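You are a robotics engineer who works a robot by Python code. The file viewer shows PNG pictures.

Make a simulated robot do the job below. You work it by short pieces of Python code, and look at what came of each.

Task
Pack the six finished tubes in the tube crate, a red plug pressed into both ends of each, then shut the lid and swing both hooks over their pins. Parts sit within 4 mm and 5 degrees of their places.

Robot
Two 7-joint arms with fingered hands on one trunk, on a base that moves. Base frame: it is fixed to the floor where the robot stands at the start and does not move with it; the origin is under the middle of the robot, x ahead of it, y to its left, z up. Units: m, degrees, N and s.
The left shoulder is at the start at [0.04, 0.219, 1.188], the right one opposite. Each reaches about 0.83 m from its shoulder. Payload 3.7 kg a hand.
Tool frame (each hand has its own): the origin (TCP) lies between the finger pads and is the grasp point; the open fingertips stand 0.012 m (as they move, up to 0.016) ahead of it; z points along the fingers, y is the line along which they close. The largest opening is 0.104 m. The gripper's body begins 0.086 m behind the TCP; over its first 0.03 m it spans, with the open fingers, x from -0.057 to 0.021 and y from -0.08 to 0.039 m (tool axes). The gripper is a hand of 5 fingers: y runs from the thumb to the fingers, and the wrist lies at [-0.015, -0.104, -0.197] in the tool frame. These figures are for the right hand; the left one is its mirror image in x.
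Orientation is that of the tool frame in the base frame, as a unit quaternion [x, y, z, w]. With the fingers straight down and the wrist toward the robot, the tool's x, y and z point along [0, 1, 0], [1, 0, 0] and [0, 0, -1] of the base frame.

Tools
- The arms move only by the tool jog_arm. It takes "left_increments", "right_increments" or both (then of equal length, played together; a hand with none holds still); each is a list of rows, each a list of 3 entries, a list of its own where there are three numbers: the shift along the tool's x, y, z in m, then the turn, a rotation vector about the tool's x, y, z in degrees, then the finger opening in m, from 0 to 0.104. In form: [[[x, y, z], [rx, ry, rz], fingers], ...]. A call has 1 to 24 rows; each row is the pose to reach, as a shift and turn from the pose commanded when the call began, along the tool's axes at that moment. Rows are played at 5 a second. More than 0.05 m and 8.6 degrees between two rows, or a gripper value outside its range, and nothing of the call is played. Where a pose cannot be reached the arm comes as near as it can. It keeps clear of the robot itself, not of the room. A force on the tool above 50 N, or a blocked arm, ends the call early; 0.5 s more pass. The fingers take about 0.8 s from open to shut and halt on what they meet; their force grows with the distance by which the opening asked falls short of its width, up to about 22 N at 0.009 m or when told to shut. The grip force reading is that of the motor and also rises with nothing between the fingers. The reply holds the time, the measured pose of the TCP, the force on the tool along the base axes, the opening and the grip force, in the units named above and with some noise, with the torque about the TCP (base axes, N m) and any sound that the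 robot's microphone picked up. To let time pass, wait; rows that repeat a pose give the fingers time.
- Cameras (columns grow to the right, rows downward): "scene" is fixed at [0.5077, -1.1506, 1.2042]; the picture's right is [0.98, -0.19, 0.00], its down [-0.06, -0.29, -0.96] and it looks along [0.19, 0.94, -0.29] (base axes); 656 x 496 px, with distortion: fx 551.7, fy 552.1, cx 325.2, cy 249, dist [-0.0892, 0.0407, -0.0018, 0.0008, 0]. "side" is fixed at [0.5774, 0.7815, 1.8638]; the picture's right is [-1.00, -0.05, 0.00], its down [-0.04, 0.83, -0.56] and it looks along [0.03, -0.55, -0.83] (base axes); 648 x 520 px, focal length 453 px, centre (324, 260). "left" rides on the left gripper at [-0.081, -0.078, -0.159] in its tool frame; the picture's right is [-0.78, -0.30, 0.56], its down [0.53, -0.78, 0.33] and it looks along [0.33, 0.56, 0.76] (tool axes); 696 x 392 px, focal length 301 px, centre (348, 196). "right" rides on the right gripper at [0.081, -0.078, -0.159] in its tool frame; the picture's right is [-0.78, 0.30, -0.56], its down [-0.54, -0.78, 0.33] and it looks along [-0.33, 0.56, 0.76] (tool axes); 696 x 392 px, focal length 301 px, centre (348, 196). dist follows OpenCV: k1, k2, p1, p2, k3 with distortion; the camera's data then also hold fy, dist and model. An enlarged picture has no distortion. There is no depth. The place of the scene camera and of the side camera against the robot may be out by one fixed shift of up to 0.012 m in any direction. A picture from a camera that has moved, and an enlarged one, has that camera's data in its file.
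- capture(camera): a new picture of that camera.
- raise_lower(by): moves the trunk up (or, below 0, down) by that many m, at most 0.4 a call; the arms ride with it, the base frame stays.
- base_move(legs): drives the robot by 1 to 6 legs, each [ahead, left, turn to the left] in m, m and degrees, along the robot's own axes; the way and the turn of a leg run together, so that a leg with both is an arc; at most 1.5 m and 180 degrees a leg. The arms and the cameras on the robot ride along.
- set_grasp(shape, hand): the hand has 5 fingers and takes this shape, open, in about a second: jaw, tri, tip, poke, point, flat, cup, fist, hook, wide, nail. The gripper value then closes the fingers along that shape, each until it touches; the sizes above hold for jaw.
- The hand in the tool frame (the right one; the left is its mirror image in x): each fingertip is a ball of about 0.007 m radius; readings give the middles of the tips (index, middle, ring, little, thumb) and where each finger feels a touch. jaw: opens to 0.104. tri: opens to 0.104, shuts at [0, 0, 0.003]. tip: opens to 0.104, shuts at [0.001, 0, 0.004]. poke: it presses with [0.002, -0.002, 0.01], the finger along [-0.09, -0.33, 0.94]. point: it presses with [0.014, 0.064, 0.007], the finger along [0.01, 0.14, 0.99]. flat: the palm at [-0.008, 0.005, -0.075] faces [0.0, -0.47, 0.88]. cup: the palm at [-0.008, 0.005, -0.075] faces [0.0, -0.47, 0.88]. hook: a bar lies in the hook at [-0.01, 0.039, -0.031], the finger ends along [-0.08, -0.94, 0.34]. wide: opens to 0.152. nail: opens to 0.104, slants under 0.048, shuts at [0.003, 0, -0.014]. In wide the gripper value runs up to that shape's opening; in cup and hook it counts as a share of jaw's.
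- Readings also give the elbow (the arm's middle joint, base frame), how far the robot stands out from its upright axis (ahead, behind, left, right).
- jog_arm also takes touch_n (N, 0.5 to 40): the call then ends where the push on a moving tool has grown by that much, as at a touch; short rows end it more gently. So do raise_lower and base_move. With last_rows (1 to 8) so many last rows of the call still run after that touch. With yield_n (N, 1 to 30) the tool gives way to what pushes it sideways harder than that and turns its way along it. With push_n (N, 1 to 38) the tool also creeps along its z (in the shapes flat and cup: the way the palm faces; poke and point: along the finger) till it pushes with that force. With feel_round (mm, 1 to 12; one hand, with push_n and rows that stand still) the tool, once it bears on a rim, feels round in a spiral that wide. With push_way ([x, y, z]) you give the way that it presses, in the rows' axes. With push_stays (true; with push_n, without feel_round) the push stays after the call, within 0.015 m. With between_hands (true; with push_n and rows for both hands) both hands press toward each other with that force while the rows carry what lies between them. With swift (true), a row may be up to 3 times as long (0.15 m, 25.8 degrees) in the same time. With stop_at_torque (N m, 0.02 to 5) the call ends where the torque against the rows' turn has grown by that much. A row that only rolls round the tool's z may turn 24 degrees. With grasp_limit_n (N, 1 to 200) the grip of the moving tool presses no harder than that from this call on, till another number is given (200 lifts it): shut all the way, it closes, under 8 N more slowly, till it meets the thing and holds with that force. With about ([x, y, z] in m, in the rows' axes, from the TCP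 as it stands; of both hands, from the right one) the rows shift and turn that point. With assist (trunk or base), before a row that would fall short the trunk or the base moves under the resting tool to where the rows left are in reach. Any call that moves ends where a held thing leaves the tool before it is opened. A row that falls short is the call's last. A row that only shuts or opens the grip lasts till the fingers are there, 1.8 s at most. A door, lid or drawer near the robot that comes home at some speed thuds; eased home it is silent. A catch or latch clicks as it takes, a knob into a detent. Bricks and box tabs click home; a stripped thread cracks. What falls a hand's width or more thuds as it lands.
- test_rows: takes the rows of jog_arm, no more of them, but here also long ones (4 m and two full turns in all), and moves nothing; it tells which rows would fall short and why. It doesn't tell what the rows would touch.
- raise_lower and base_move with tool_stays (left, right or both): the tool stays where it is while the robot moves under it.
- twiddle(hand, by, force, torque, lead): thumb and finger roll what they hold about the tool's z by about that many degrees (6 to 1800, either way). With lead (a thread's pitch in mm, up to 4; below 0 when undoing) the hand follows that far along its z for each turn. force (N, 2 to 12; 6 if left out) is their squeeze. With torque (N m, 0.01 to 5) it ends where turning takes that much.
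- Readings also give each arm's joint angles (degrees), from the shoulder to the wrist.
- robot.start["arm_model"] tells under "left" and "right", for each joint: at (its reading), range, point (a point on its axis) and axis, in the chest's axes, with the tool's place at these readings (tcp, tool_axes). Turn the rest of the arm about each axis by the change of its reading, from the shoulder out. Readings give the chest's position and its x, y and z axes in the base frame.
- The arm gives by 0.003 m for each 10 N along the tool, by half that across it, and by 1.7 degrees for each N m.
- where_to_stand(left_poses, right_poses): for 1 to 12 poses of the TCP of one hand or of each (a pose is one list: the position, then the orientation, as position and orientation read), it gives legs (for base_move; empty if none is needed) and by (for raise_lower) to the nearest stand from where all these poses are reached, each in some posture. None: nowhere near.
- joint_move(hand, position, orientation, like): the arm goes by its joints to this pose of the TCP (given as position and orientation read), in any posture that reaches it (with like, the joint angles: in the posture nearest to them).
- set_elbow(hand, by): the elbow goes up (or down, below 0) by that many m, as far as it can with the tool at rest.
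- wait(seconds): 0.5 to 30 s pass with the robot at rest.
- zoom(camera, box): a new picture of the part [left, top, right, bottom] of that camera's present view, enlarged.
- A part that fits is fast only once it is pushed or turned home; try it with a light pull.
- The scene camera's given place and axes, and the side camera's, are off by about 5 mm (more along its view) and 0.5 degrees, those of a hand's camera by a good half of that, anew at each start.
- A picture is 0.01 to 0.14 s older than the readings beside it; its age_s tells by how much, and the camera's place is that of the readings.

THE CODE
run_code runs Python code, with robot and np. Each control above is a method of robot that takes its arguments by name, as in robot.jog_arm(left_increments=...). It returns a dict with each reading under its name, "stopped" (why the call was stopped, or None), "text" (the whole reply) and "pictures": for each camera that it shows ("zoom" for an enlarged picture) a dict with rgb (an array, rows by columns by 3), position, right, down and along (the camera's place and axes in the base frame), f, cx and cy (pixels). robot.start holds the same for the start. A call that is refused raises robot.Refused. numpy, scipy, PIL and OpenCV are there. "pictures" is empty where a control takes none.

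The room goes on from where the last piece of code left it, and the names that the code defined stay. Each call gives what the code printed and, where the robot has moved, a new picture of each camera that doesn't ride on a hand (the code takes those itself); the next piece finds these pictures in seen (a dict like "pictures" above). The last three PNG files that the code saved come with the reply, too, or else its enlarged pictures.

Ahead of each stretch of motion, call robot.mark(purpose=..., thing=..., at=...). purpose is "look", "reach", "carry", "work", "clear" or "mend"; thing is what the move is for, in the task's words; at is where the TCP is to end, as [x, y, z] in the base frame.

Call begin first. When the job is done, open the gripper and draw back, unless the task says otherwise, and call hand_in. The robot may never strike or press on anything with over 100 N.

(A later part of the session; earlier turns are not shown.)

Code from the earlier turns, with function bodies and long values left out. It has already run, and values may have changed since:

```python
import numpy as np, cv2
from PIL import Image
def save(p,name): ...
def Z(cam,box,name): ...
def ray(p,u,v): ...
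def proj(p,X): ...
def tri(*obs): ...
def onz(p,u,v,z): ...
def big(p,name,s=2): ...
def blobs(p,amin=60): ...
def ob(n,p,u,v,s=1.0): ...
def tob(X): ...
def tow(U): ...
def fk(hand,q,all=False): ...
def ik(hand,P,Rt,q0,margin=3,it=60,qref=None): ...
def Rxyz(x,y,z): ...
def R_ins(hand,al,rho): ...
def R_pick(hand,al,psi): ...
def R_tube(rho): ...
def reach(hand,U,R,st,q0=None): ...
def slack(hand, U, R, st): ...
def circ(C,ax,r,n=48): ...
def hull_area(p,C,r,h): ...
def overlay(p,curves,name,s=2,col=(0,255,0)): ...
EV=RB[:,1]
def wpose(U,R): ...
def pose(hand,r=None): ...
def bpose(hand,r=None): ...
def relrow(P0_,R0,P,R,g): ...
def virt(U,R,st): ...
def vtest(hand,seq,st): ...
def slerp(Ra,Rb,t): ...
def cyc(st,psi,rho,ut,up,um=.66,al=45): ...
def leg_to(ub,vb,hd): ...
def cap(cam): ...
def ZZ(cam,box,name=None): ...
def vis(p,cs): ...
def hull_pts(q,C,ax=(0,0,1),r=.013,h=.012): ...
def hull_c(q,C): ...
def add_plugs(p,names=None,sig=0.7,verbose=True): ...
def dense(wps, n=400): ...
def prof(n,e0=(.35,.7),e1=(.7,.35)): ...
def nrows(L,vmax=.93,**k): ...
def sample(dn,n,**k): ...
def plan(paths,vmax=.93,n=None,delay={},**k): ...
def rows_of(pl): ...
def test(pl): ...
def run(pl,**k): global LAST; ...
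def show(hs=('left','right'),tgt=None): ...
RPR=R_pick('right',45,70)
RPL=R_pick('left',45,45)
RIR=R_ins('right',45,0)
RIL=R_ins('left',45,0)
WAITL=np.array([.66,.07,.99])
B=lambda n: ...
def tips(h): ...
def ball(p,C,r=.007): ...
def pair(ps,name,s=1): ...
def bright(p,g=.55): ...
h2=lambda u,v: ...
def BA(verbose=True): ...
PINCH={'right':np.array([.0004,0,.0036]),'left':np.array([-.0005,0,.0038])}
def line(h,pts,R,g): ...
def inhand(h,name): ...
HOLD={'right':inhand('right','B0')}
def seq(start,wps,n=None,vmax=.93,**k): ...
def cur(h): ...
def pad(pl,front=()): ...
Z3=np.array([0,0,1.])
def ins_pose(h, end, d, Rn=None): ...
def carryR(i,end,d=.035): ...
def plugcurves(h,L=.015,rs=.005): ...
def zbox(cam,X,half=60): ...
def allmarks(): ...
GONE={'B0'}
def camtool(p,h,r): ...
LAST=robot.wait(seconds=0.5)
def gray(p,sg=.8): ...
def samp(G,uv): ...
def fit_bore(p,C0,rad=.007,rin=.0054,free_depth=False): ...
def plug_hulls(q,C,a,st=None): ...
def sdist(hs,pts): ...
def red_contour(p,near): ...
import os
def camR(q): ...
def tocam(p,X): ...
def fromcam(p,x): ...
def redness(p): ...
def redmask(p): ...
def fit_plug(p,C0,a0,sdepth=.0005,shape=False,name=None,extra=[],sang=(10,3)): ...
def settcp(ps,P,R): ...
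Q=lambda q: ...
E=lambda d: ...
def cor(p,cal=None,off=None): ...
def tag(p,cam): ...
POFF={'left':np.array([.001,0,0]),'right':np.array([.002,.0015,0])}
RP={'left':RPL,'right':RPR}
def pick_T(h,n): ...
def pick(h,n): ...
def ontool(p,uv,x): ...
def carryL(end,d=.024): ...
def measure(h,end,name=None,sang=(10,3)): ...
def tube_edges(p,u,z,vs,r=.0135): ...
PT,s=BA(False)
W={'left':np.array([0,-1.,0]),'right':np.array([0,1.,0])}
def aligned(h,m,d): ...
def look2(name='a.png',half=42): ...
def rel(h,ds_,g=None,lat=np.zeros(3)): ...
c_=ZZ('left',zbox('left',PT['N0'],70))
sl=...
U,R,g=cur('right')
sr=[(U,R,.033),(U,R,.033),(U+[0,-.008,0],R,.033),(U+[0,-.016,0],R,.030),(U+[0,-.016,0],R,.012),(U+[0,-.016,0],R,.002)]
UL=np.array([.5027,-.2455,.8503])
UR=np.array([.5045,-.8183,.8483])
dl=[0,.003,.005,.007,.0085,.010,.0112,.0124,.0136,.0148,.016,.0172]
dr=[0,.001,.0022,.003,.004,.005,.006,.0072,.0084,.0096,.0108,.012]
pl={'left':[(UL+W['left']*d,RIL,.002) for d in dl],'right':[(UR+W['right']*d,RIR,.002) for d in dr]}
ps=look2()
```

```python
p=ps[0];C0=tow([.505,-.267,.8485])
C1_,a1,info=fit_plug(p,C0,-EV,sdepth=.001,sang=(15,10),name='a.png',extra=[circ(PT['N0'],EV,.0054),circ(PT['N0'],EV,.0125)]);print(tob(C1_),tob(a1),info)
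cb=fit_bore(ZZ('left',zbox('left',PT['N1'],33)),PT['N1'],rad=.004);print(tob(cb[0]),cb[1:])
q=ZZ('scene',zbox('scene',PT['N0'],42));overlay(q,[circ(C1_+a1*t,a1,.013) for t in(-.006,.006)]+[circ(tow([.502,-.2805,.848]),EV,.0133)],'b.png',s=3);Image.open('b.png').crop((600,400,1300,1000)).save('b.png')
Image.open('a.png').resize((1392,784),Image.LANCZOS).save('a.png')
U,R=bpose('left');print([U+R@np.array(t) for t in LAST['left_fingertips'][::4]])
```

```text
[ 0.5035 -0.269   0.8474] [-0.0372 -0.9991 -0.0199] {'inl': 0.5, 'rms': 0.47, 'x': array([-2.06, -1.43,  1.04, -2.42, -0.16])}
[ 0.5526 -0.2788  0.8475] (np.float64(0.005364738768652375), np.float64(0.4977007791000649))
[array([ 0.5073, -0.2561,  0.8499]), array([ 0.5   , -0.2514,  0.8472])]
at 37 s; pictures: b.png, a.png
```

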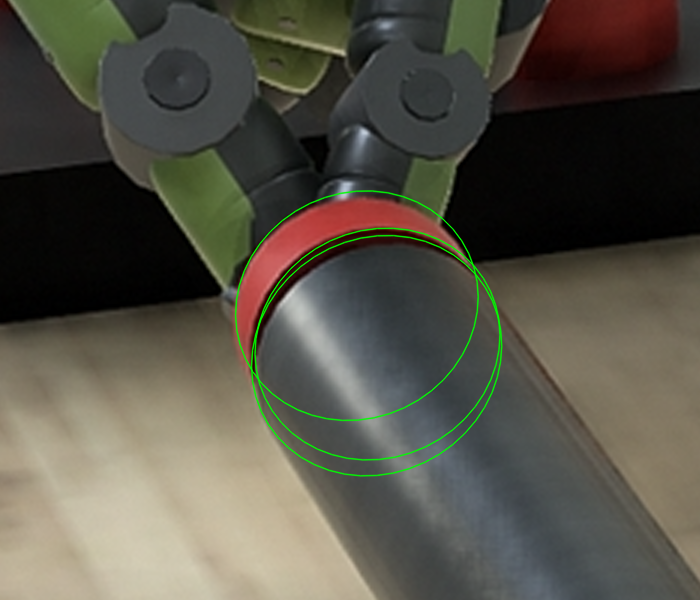

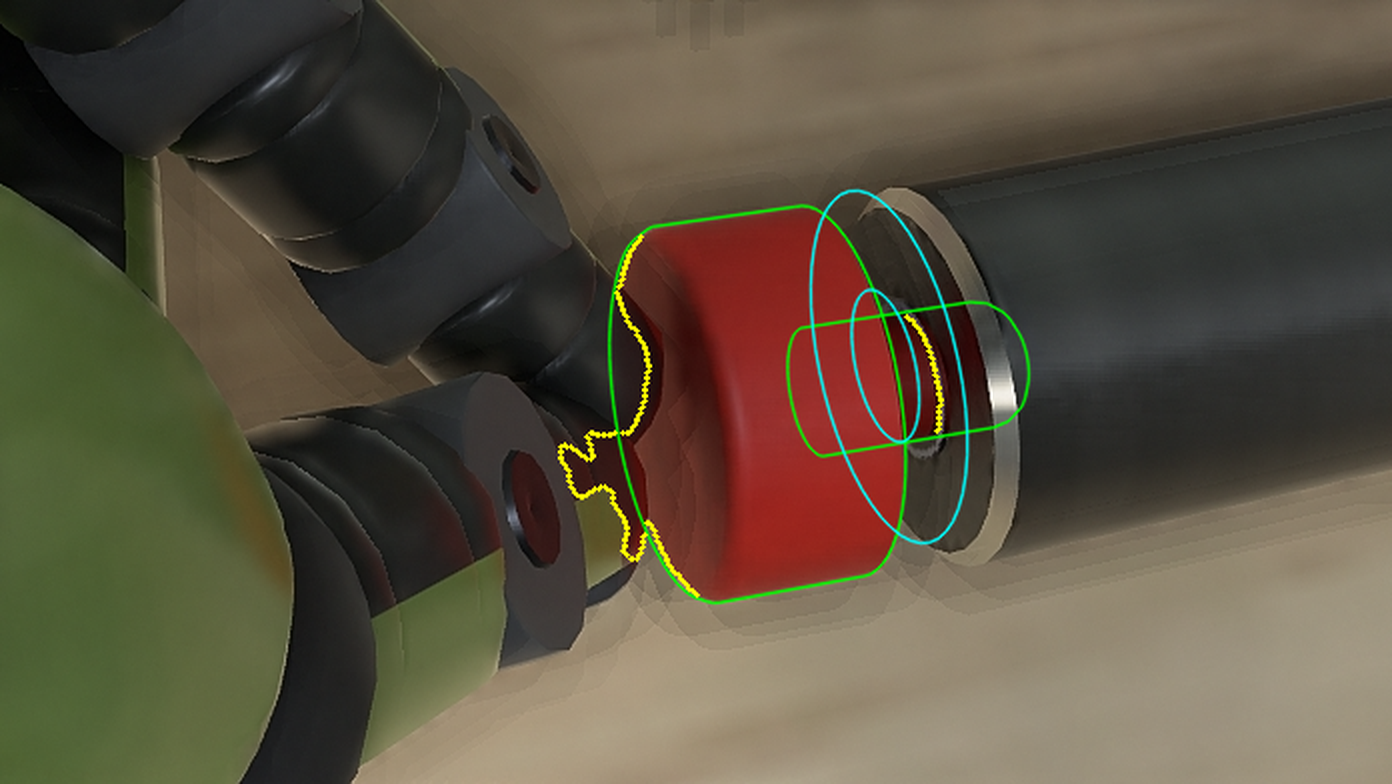

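```python
UL=bpose('left')[0];UR=bpose('right')[0]
UL2=np.array([.5005,UL[1],.849])
dl=[-.001,.001,.003,.005,.0065,.008,.0095,.011,.0125,.014,.0155,.017,.0185];dr=[0,.0005,.001,.002,.003,.004,.005,.006,.007,.008,.009,.010,.011]
pl={'left':[(UL2+W['left']*d,RIL,.002) for d in dl],'right':[(UR+W['right']*d,RIR,.002) for d in dr]}
run(pl,touch_n=19);show(tgt=pl);print(LAST['left_fingertips'][::4],LAST['right_fingertips'][::4]);ps=look2()
```

```text
t 39.6 stopped: stopped in row 12 (left hand): the force on the tool changed by as much as was asked; the commanded pose now lies on the row's line, as far along as the tool got {'heard': 'snap'}
left [ 0.5004 -0.2584  0.8507] F [ 0.3  2.6 -0.8] gap 0.0001 21.9 q [ 17.  30. -33. 122.  51. -61.  44.] elb [0.15 0.01 0.87]
   err mm [-0.1 12.2  1.7] deg [ 0.08 -0.19 -0.11]
right [ 0.5056 -0.8136  0.8468] F [ 0.4 -1.9 -0.2] gap 0.0002 22.3 q [ 101.  130. -120.   93.  144.  -52.  -33.] elb [ 0.15 -0.87  1.09]
   err mm [  0.1 -10.9  -0.4] deg [ 0.05 -0.03 -0.03]
[[-0.0021, 0.0038, 0.0035], [0.0038, -0.002, 0.002]] [[0.0019, 0.0019, 0.0031], [-0.0035, -0.0043, 0.0016]]
at 40 s; pictures: scene, side, a.png
```

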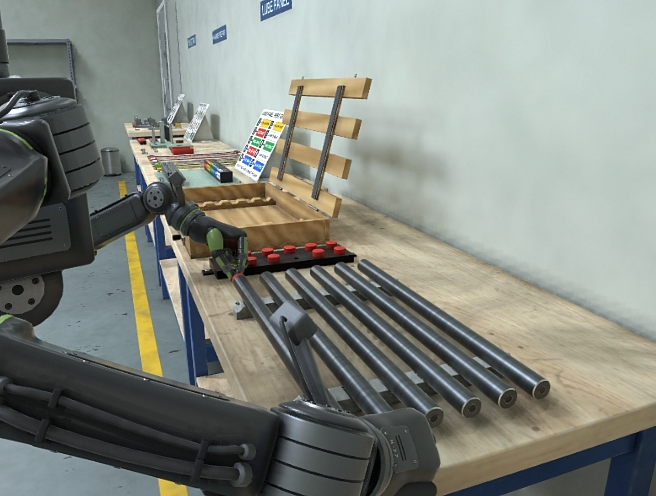

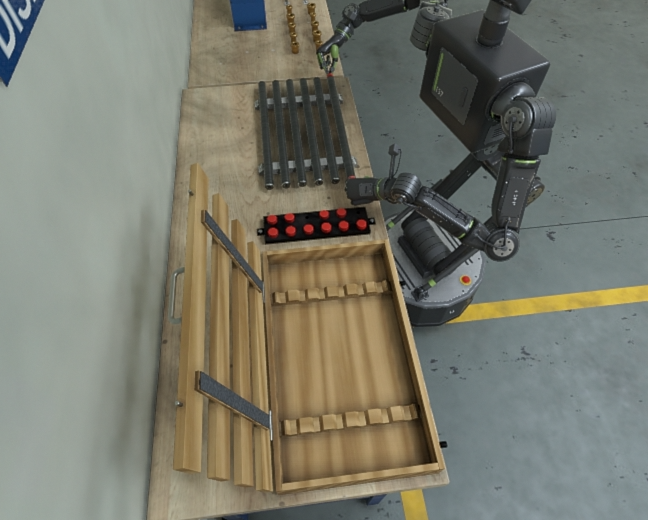

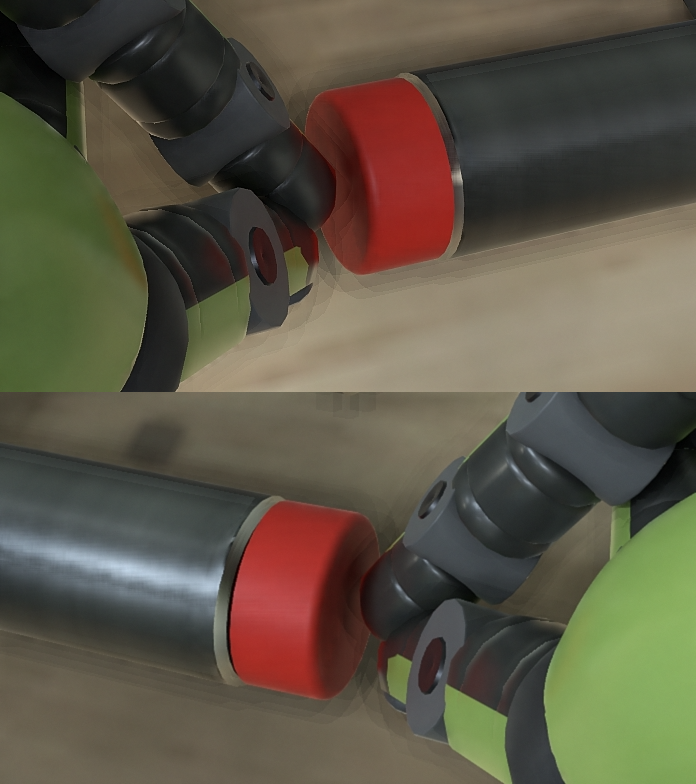

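```python
robot.mark(purpose='work',thing='red plugs (light pull check)',at=list(tow([.503,-.2704,.8508])))
TT={'left':np.array([.5030,-.2708,.8506]),'right':np.array([.5035,-.8025,.8483])};RI={'left':RIL,'right':RIR}
pl={}
for h in TT:
    U,R,g=cur(h);b_=TT[h].copy();b_[1]=U[1]-W[h][1]*.003
    pl[h]=[(b_,RI[h],.02),(b_,RI[h],.034),(b_,RI[h],.034),((b_+TT[h])/2,RI[h],.034),(TT[h],RI[h],.034),(TT[h],RI[h],.034),(TT[h],RI[h],.018)]
run(pl);show(tgt=pl)
pl={h:rel(h,[-.001,-.002,-.003,-.0035,-.0035,-.0035]) for h in TT}
run(pl);show(tgt=pl);ps=look2()
```

```text
t 43.0 stopped: None {'left_touch': [[-0.0009, 0.0134, 0.0044], None, None, None, [0.0003, -0.0112, 0.0024]], 'right_touch': [[0.0004, 0.0117, 0.0043], None, None, None, [0.0014, -0.0118, 0.0033]]}
left [ 0.5013 -0.2721  0.8502] F [ 2.4 -0.7  0.4] gap 0.0223 14.3 q [ 17.  28. -34. 121.  50. -61.  45.] elb [0.16 0.01 0.86]
   err mm [-1.7 -1.3 -0.4] deg [-0.24 -0.11 -0.4 ]
right [ 0.5036 -0.8024  0.8483] F [-0.5 -1.   0.3] gap 0.0196 7.8 q [ 100.  131. -120.   96.  143.  -52.  -32.] elb [ 0.14 -0.87  1.09]
   err mm [0.1 0.1 0. ] deg [ 0.33 -0.11  0.3 ]
t 44.7 stopped: None {'left_touch': [[-0.0009, 0.0137, 0.0041], None, None, None, [-0.0009, -0.0112, 0.0028]], 'right_touch': [[-0.0004, 0.0124, 0.0052], None, None, None, [0.001, -0.0115, 0.0028]]}
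left [ 0.502  -0.2696  0.8494] F [ 3.3 -3.7 -0.1] gap 0.0226 10.9 q [ 17.  28. -34. 121.  50. -61.  44.] elb [0.16 0.01 0.87]
   err mm [ 0.6 -1.1 -0.8] deg [-0.32  0.09 -0.29]
right [ 0.5047 -0.8043  0.8483] F [-0.1  2.   0.1] gap 0.0196 4.3 q [ 100.  131. -120.   95.  144.  -52.  -33.] elb [ 0.14 -0.87  1.09]
   err mm [1.1 1.6 0. ] deg [ 0.44 -0.02  0.18]
at 45 s; pictures: scene, side, a.png
```

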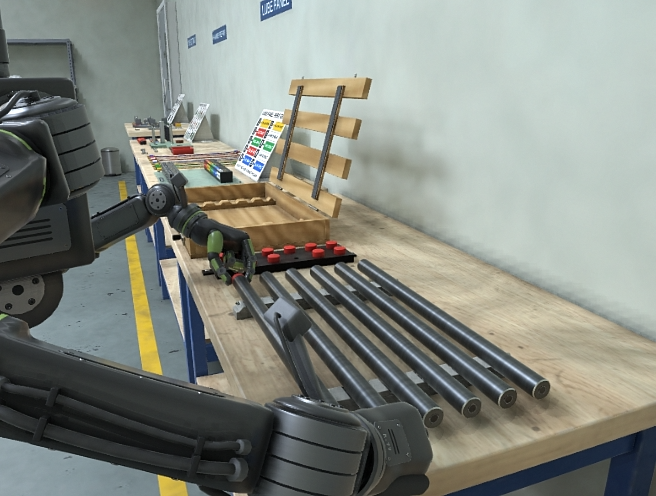

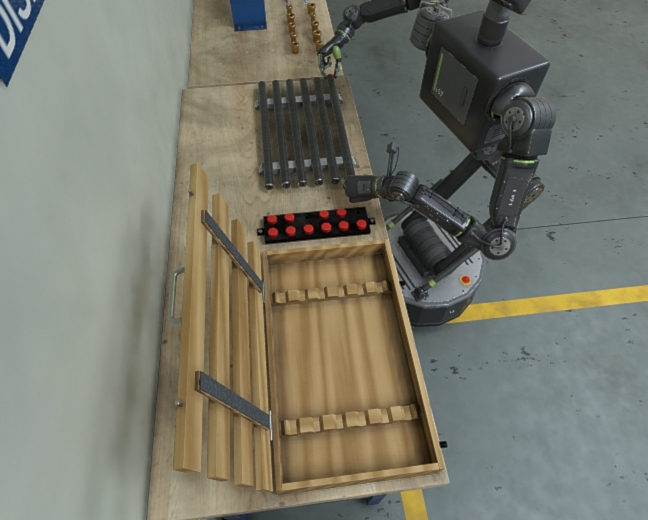

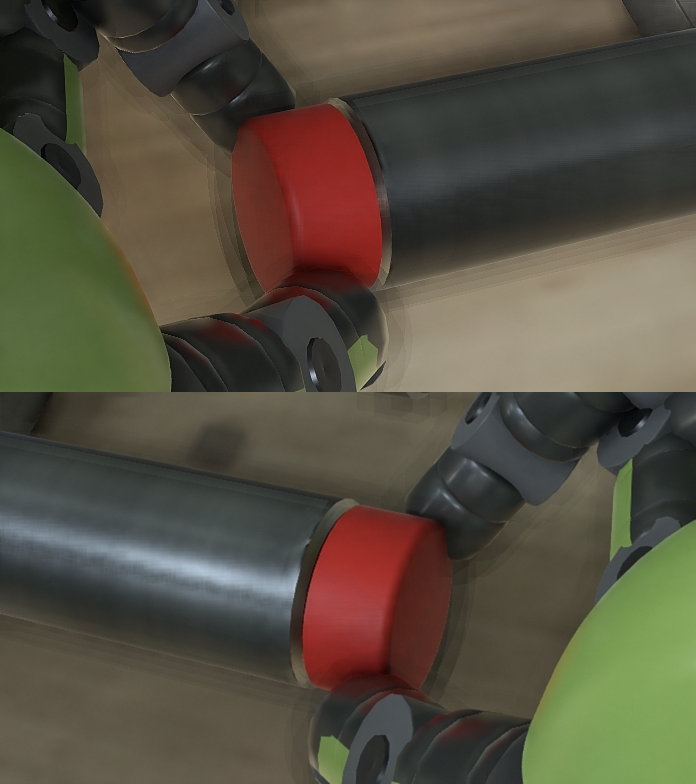

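```python
def ok(pl):
    n,t=test(pl);print(n,t);return t==['every row is in reach']
def ret(nR,release=False):
    pl={}
    for h in ('left','right'):
        U,R,g=cur(h);pre=[]
        if release: pre=[(U+W[h]*.002,R,.033),(U+W[h]*.002,R,.033),(U-W[h]*.004+Z3*.004,R,.033)]
        else: pre=[(U-W[h]*.005+Z3*.001,R,.006)]
        if h=='right':
            T=pick_T(h,nR)+Z3*.03;ut=U[0];um=.66
            w=[(U+[0,-.012,.035],R,.025 if not release else .033),([(max(um,ut)+ut)/2-.005,-.74,.925],slerp(RPR,R,.92),.033),([max(um,ut-.03),-.55,.94],slerp(RPR,R,.6),.033),([max(um-.04,T[0]+.03),-.33,.935],slerp(RPR,R,.25),.033),(T+[.004,-.025,.022],RPR,.033),(T,RPR,.033)]
            pl[h]=pre+seq(pre[-1],w,e0=(.5,),vmax=.96)
        else:
            w=[(U+[0,.010,.04],R,.025 if not release else .033),([(U[0]+WAITL[0])/2,-.11,.96],slerp(R,RPL,.5),.034),(WAITL,RPL,.034)]
            pl[h]=pre+seq(pre[-1],w,e0=(.5,),vmax=.85)
    return pad(pl)
pl=ret('B1',release=True)
if ok(pl) and len(pl['right'])<=24:
    robot.mark(purpose='reach',thing='red plug',at=list(tow(pick_T('right','B1'))))
    run(pl);show(tgt=pl)
    p=ZZ('right',zbox('right',PT['B1'],70));overlay(p,vis(p,allmarks())+[ball(cor(p),c,r) for c,r in zip(tips('right'),(.007,.0083))],'a.png')
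```

```text
22 ['every row is in reach']
t 50.3 stopped: None {}
left [0.6591 0.0723 0.9906] F [-0.  -0.2 -0.5] gap 0.0338 0.0 q [ 59.  46. -42.  96.  54. -61. -42.] elb [0.23 0.11 1.03]
   err mm [-0.9  2.3  0.6] deg [0.   0.25 0.41]
right [ 0.5519 -0.1573  0.8739] F [ 0.3 -0.6  0. ] gap 0.0311 0.1 q [  79.    2. -100.  105.   22.  -91.   40.] elb [ 0.54 -0.47  1.07]
   err mm [ 0.2 -0.9 -4.9] deg [-0.16  0.42 -0.02]
at 50 s; pictures: scene, side, a.png
```

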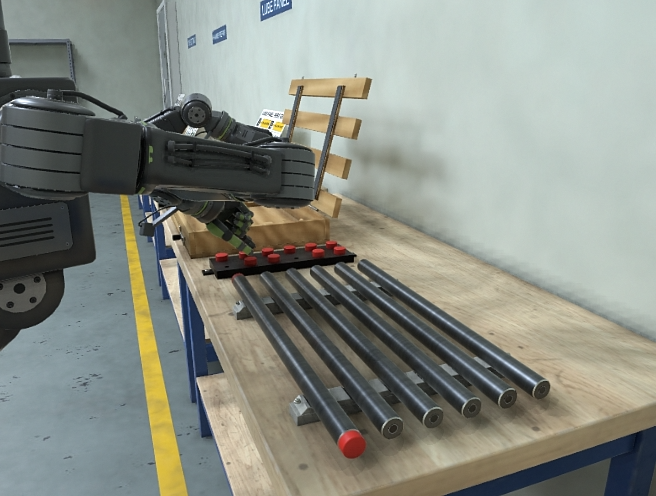

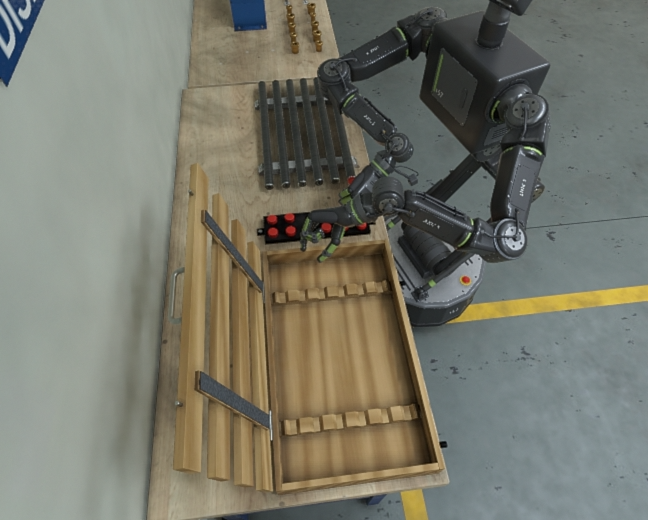

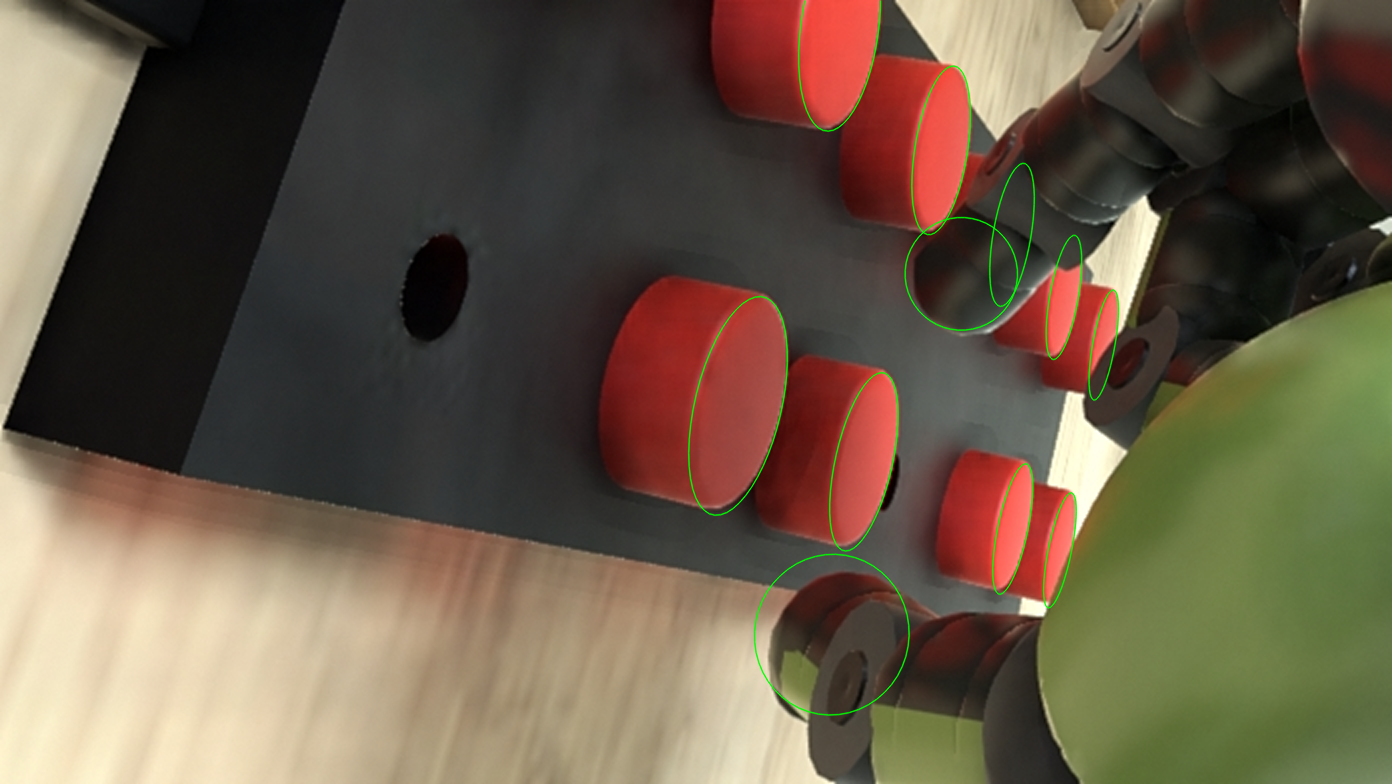

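```python
POFF['right']=np.array([.002,.001,0])
def pick(h,n):
    T=pick_T(h,n);U,R,g=cur(h);dz=U[2]-T[2];g=.0345 if g<.0335 else g
    if h=='right': g=.0365 if n[0]=='A' else .036
    robot.mark(purpose='reach',thing='red plug',at=list(tow(T)))
    pl={h:[(T+Z3*dz*.7,RP[h],g),(T+Z3*dz*.35,RP[h],g),(T+Z3*.003,RP[h],g),(T,RP[h],g),(T,RP[h],.012)]}
    run(pl);show([h],pl);GONE.add(n)
    t=LAST.get(h+'_touch');good=t is not None and t[0] is not None and t[4] is not None and .018<LAST[h+'_finger_gap']<.027
    return good
HOLD0={'right':(np.array([.003,-.0008,.0057]),np.array([.707,0,.707])),'left':(np.array([-.0018,.0005,.0058]),np.array([-.707,0,.707]))}
def go_far(i,nL):
    HOLD['right']=HOLD0['right']
    sr=carryR(i,B(f'F{i}'),d=.027)
    TL=pick_T('left',nL)+Z3*.028
    sl=seq(cur('left'),[(TL+[0,.03,.04],RPL,.035),(TL,RPL,.035)],n=11)
    pl=pad({'right':sr,'left':sl},front=('left',))
    if not ok(pl) or len(sr)>24: return False
    robot.mark(purpose='carry',thing='red plug',at=list(tow(sr[-1][0])))
    run(pl);show(tgt=pl);return LAST['stopped'] is None
g1=pick('right','B1')
if g1 and go_far(1,'B4'):
    p=ZZ('left',zbox('left',PT['B4'],70));overlay(p,vis(p,allmarks())+[ball(cor(p),c,r) for c,r in zip(tips('left'),(.007,.0083))],'a.png')
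    mR=measure('right','F1','b.png')
```

```text
t 52.4 stopped: None {'right_touch': [[0.0014, 0.0125, 0.0029], None, None, None, [0.0012, -0.0118, 0.0011]]}
right [ 0.5522 -0.1581  0.8481] F [0.9 0.6 0.6] gap 0.0232 16.9 q [  76.    2. -103.  103.   18.  -90.   42.] elb [ 0.53 -0.46  1.06]
   err mm [ 0.5 -1.2 -0.7] deg [-0.62  0.07 -0.04]
21 ['every row is in reach']
t 57.8 stopped: None {'right_touch': [[0.0022, 0.0134, 0.0034], None, None, None, [0.0018, -0.012, 0.0013]]}
left [ 0.7003 -0.1597  0.8771] F [ 0.   0.2 -0.8] gap 0.0341 0.1 q [ 51.  18. -58.  95.  18. -64. -16.] elb [ 0.31 -0.    0.95]
   err mm [-0.7  0.1  0.3] deg [ 0.31  0.22 -0.07]
right [ 0.5534 -0.828   0.8434] F [ 0.3 -0.5  0.4] gap 0.0226 21.7 q [ 108.  123. -124.   84.  143.  -54.  -32.] elb [ 0.19 -0.88  1.08]
   err mm [-0.8 -0.2 -4.8] deg [ 0.34 -0.05  0.15]
right bore [ 0.554  -0.7892  0.8463] 0.0053 0.46 head [ 0.5536 -0.8223  0.8419] axis [-0.048   0.9988 -0.0008] tip-bore mm [ -1.4 -12.6  -4.4] {'inl': 0.81, 'rms': 0.39, 'x': array([-0.74,  0.95, -0.08,  2.51,  0.75])}
at 58 s; pictures: scene, side, a.png, b.png
```

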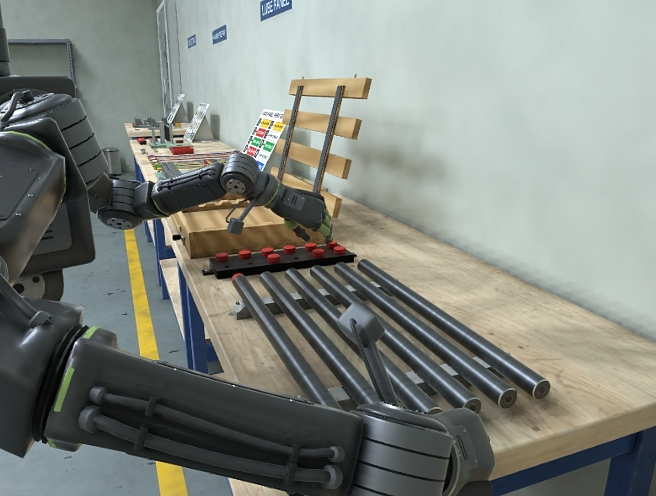

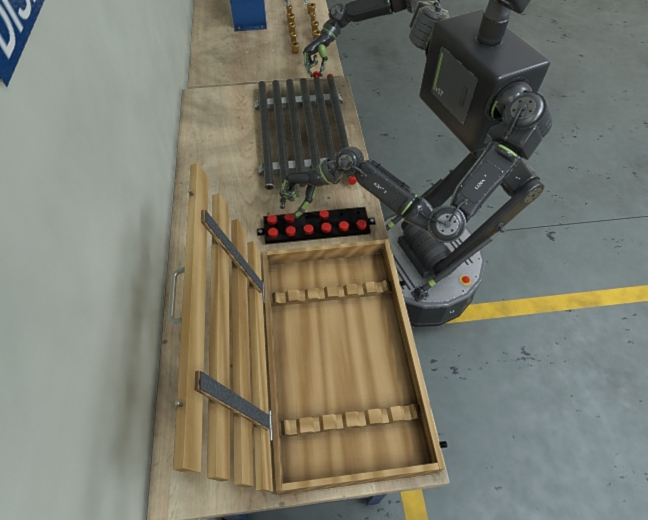

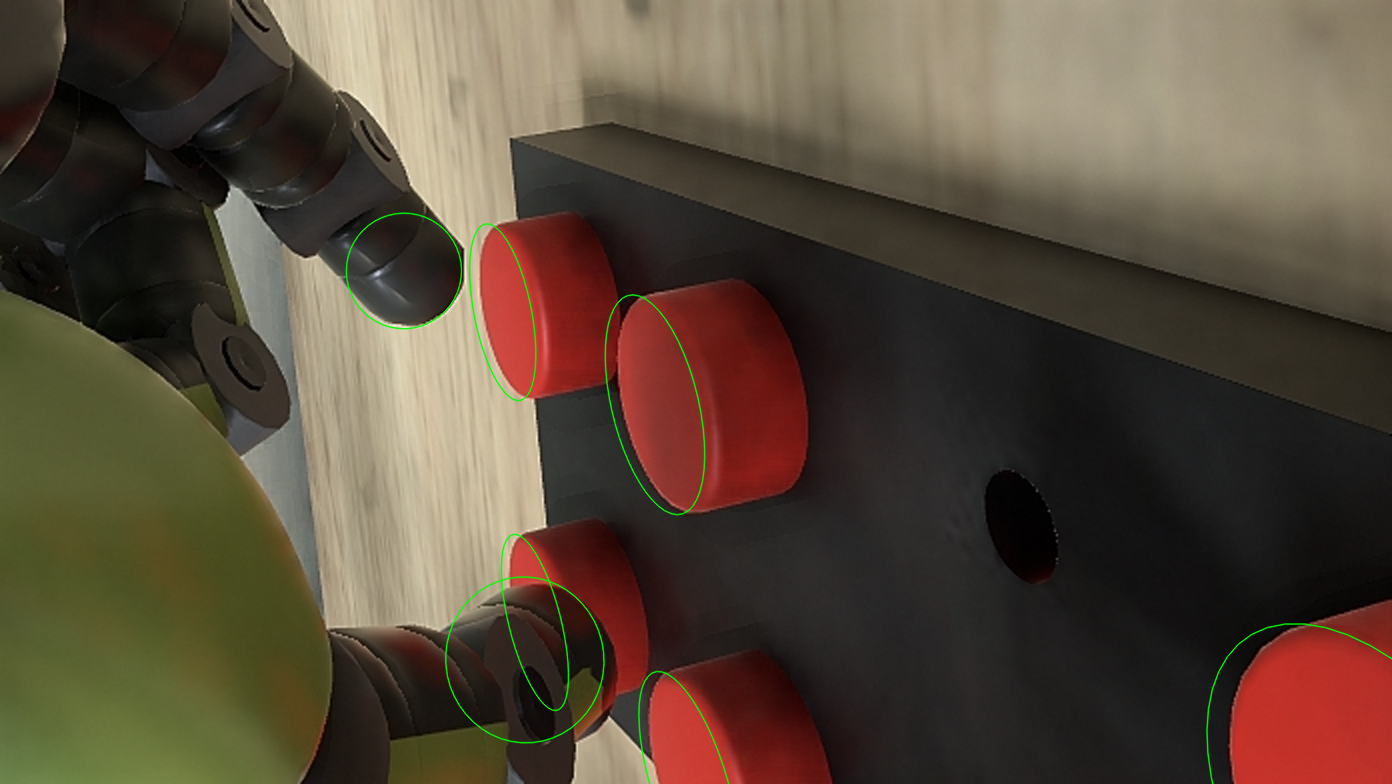

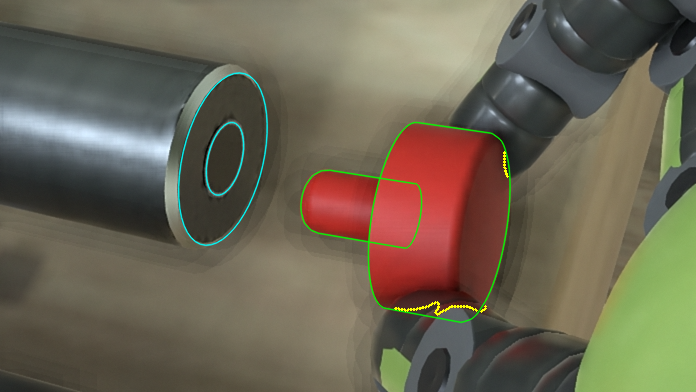

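```python
def pick_T(h,n):
    T=B(n)+POFF[h]-RP[h]@PINCH[h];T[2]=.8488 if h=='right' else .8480;return T
POFF['left']=np.array([.0015,0,0])
def go_near(i):
    HOLD['left']=HOLD0['left']
    pl={'left':carryL(B(f'N{i}'),d=.023)}
    if not ok(pl): return False
    robot.mark(purpose='carry',thing='red plug',at=list(tow(pl['left'][-1][0])))
    run(pl);show(tgt=pl);return LAST['stopped'] is None
def meas2(i):
    M={'left':measure('left',f'N{i}','a.png'),'right':measure('right',f'F{i}','b.png')}
    pair([np.array(Image.open('a.png')),np.array(Image.open('b.png'))],'a.png');os.remove('b.png');return M
if pick('left','B4') and go_near(1):
    M=meas2(1)
    q=ZZ('scene',zbox('scene',PT['N1'],42));m=M['left'];overlay(q,[circ(tow(m['C']+m['a']*t),tow(m['a']),.013) for t in(-.006,.006)]+[circ(tow([.552,-.2805,.848]),EV,.0133)],'b.png',s=3);Image.open('b.png').crop((600,400,1300,1000)).save('b.png')
```

```text
t 59.7 stopped: None {'left_touch': [[-0.0148, 0.0071, 0.0057], None, None, None, [0.0045, -0.0098, 0.0014]], 'right_touch': [[0.0013, 0.0125, 0.0032], None, None, None, [0.0013, -0.0122, 0.0014]]}
left [ 0.7044 -0.1657  0.8567] F [ 3.8 -3.8 11.9] gap 0.0275 21.6 q [ 49.  18. -58.  93.  15. -60. -15.] elb [ 0.31 -0.    0.94]
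   err mm [ 3.  -5.9  8.7] deg [-0.84 -1.17 -0.31]
at 60 s; pictures: scene, side
```

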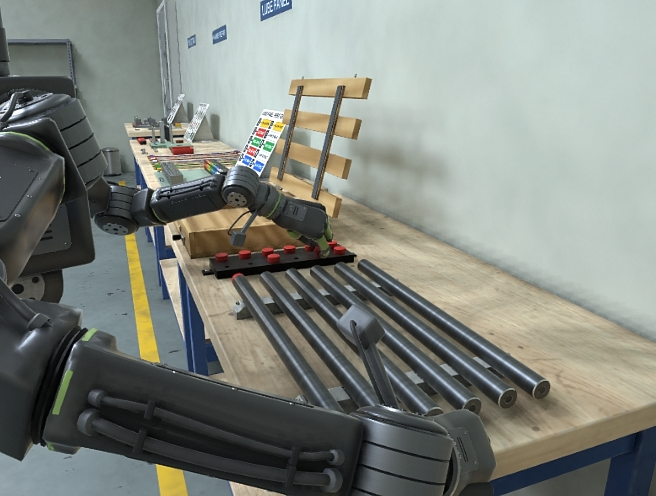

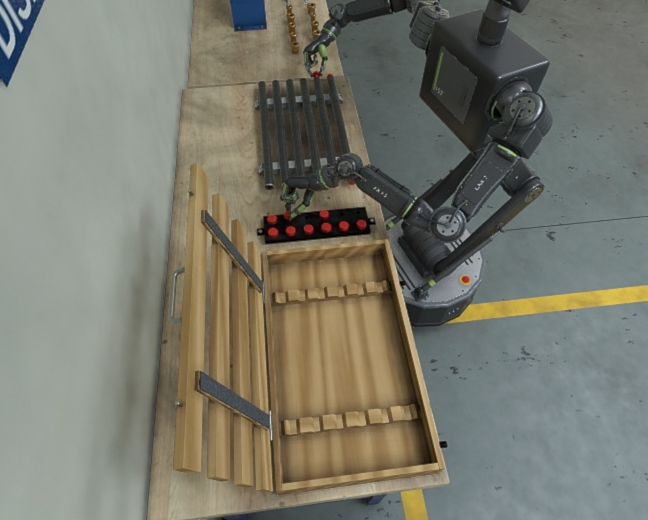

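```python
print(LAST['left_fingertips'],LAST['left_wrist_torque'])
p=ZZ('left',zbox('left',PT['B4'],60));overlay(p,[circ(PT['B4']+[0,0,t],[0,0,1],.013) for t in(-.006,.006)],'a.png')
ZZ('scene',zbox('scene',PT['B4']+[0,0,.01],42),'b.png');ZZ('side',zbox('side',PT['B4'],44),'c.png')
U,R=bpose('left');print([U+R@np.array(t) for t in LAST['left_fingertips'][::4]],[U+R@np.array(t) for t in LAST['left_touch'][::4]],B('B4'))
```

```text
[[-0.0141, 0.0099, 0.0016], [0.0088, -0.0042, -0.0526], [0.0245, -0.007, -0.0596], [0.0359, -0.0067, -0.0667], [0.0074, -0.0132, 0.0007]] [-0.23, -0.18, 0.03]
[array([ 0.7053, -0.1791,  0.8458]), array([ 0.6991, -0.1522,  0.8611])] [array([ 0.7052, -0.1754,  0.8424]), array([ 0.7005, -0.1557,  0.8587])] [ 0.7016 -0.1581  0.8448]
at 60 s; pictures: a.png, b.png, c.png
```

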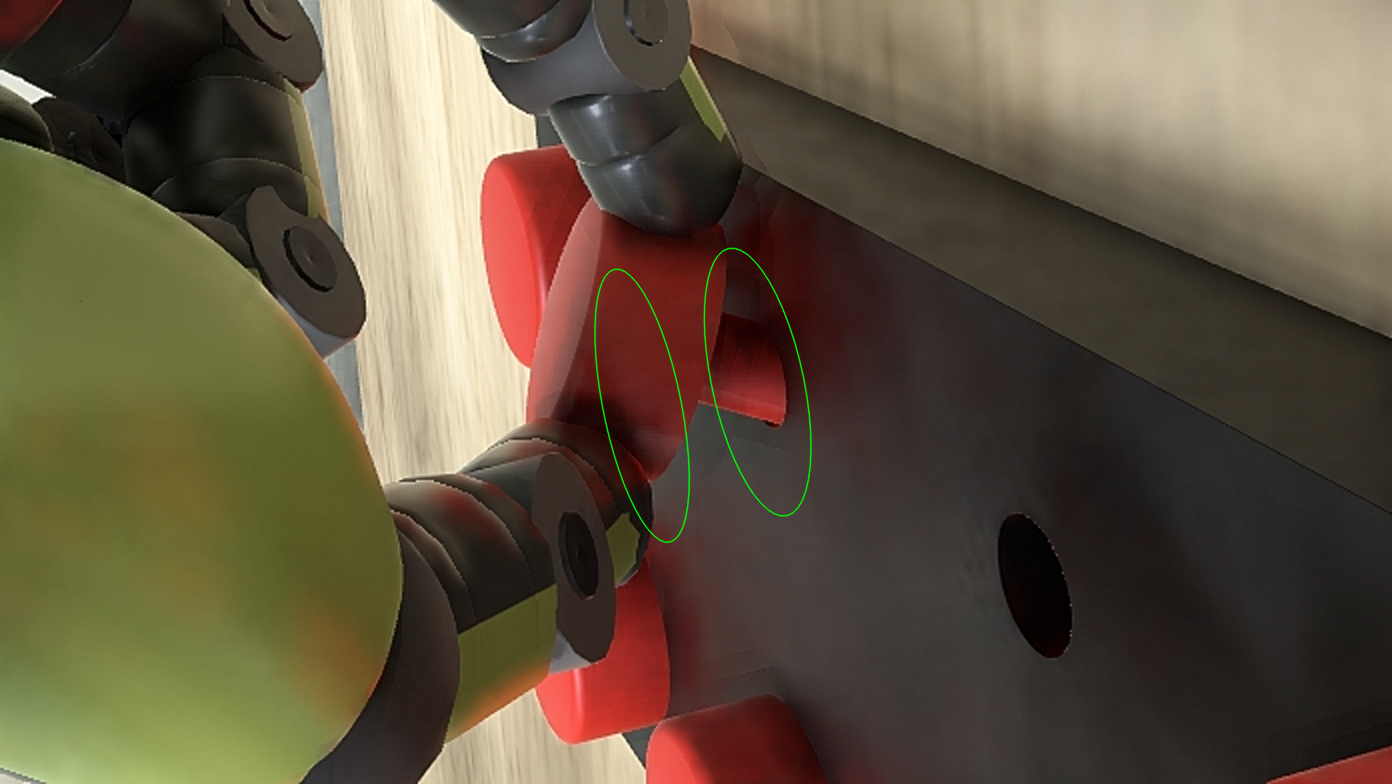

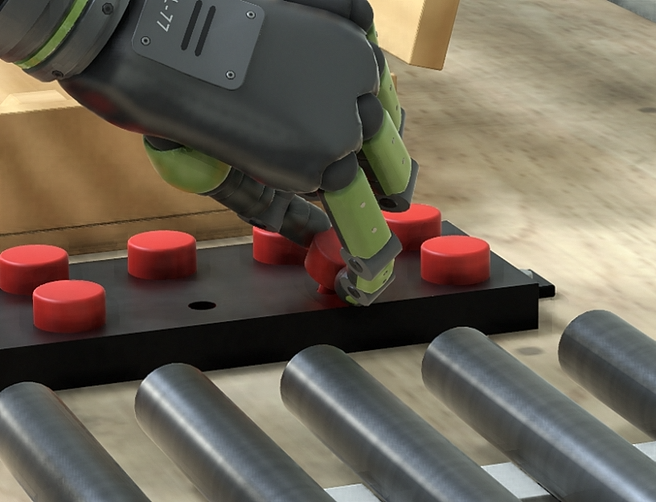

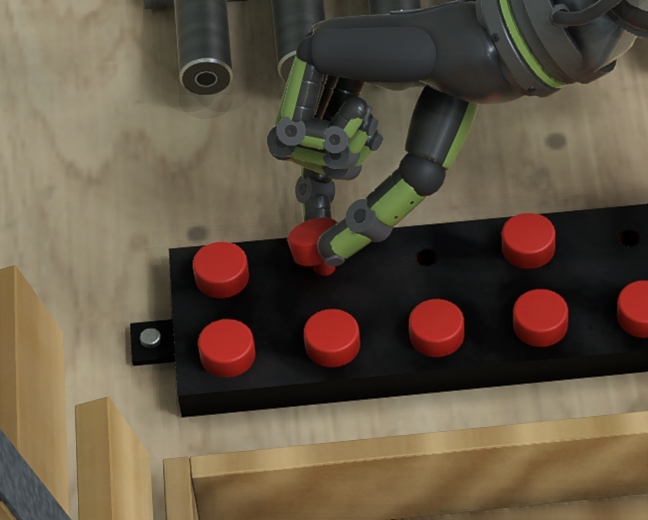

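```python
robot.mark(purpose='mend',thing='red plug',at=list(tow(pick_T('left','B4'))))
U,R=bpose('left');up=list(map(float,(Z3*.0015)@R))
LAST=robot.jog_arm(left_increments=[[up,[0,0,0],.012]]*4,grasp_limit_n=8)
show(['left']);print(LAST['left_fingertips'][::4])
def lookB(n,h='left'):
    p=ZZ(h,zbox(h,PT[n],60));overlay(p,[circ(PT[n]+[0,0,t],[0,0,1],.013) for t in(-.006,.006)],'a.png',s=1)
    a=ZZ('scene',zbox('scene',PT[n]+[0,0,.01],42));b=ZZ('side',zbox('side',PT[n],44))
    Image.fromarray(np.concatenate([a['rgb'][100:400,100:550],b['rgb'][100:400,100:550]],1).astype(np.uint8)).save('b.png');return p,a,b
lk=lookB('B4')
```

```text
t 61.0 stopped: None {'left_touch': [[-0.0001, 0.0109, 0.0039], None, None, None, [-0.0021, -0.0138, 0.0057]], 'right_touch': [[0.0025, 0.0133, 0.0031], None, None, None, [0.0017, -0.0119, 0.0006]]}
left [ 0.6995 -0.1605  0.8509] F [-2.9  1.6  3.3] gap 0.0233 8.7 q [ 49.  18. -58.  93.  15. -60. -16.] elb [ 0.3  -0.    0.94]
[[-0.001, 0.0165, 0.0031], [-0.0022, -0.0167, 0.0025]]
at 61 s; pictures: scene, side, a.png, b.png
```

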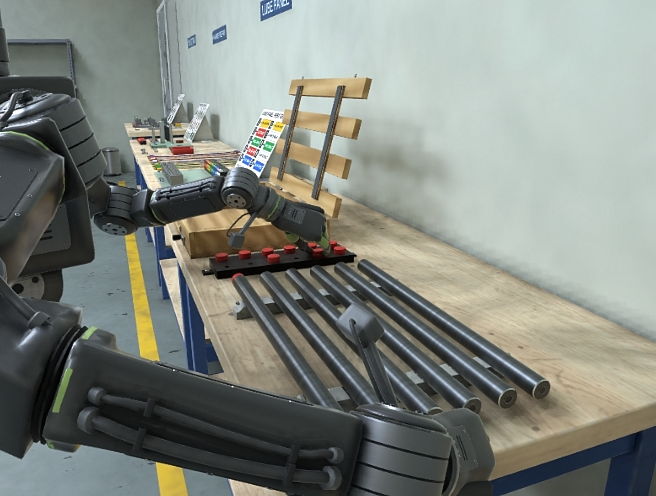

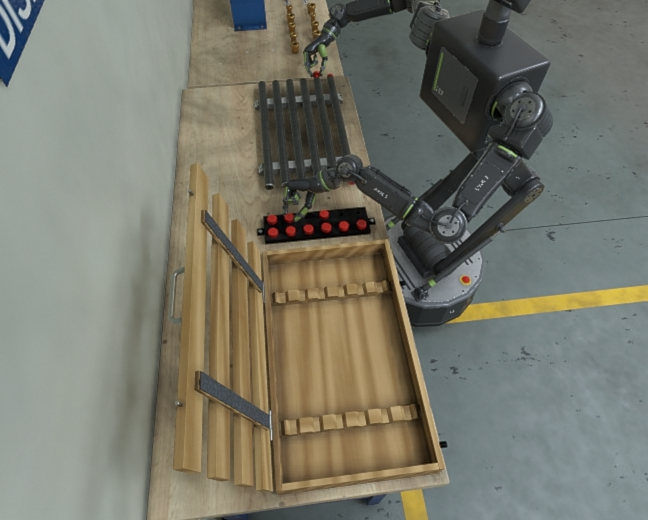

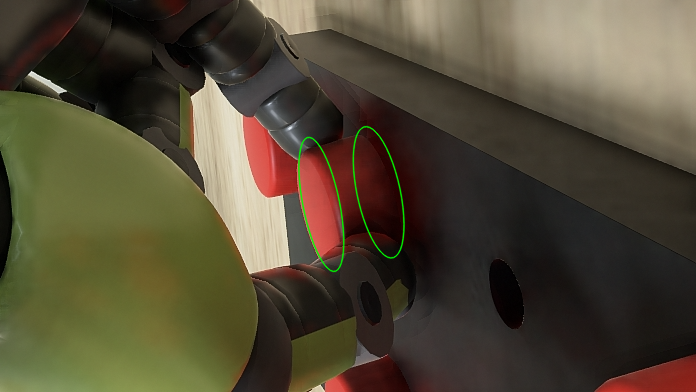

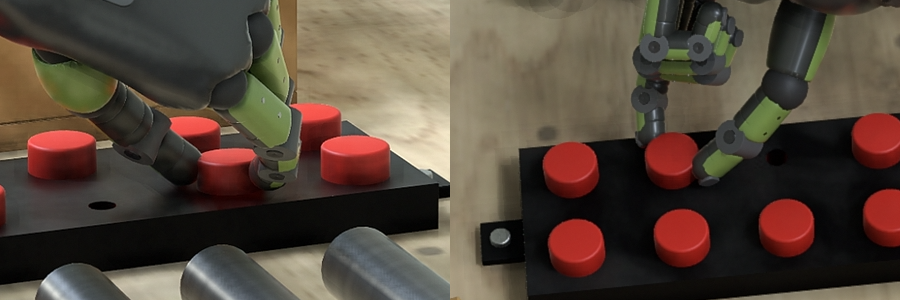

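```python
POFF['left']=np.array([.0032,.0014,0])
T=pick_T('left','B4');U,R,g=cur('left');print(T-U)
# the hand is pushed about 1 mm off its commanded place by the contact
F=tob(LAST['left_wrist_force']);T2=T+F*.0003
pl={'left':[(U,RPL,.035),(U,RPL,.035),(T2,RPL,.035),(T2,RPL,.035)]}
run(pl,grasp_limit_n=10);show(['left'],{'left':[(T,RPL,0)]})
def sidechk(h,n):
    p=ZZ('side',zbox('side',PT[n],44));overlay(p,[circ(PT[n]+[0,0,t],[0,0,1],.013) for t in(-.006,.006)]+[ball(cor(p),c,r) for c,r in zip(tips(h),(.007,.0083))],'c.png',s=3);Image.open('c.png').crop((650,480,1300,1080)).save('c.png')
sidechk('left','B4');p=ZZ('left',zbox('left',PT['B4'],50));overlay(p,[circ(PT['B4']+[0,0,t],[0,0,1],.013) for t in(-.006,.006)]+[ball(cor(p),c,r) for c,r in zip(tips('left'),(.007,.0083))],'a.png',s=1)
```

```text
[ 0.0036  0.0022 -0.0029]
t 62.0 stopped: None {'left_touch': [None, None, None, None, [-0.0051, -0.0253, 0.0125]], 'right_touch': [[0.0021, 0.0128, 0.0037], None, None, None, [0.0016, -0.011, 0.0011]]}
left [ 0.7047 -0.1583  0.8498] F [ 0.2 -0.6  3.1] gap 0.0336 0.1 q [ 49.  18. -58.  92.  15. -60. -16.] elb [ 0.31 -0.01  0.94]
   err mm [1.5 0.1 1.8] deg [ 0.43 -0.17 -0.03]
at 62 s; pictures: scene, side, c.png, a.png
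```

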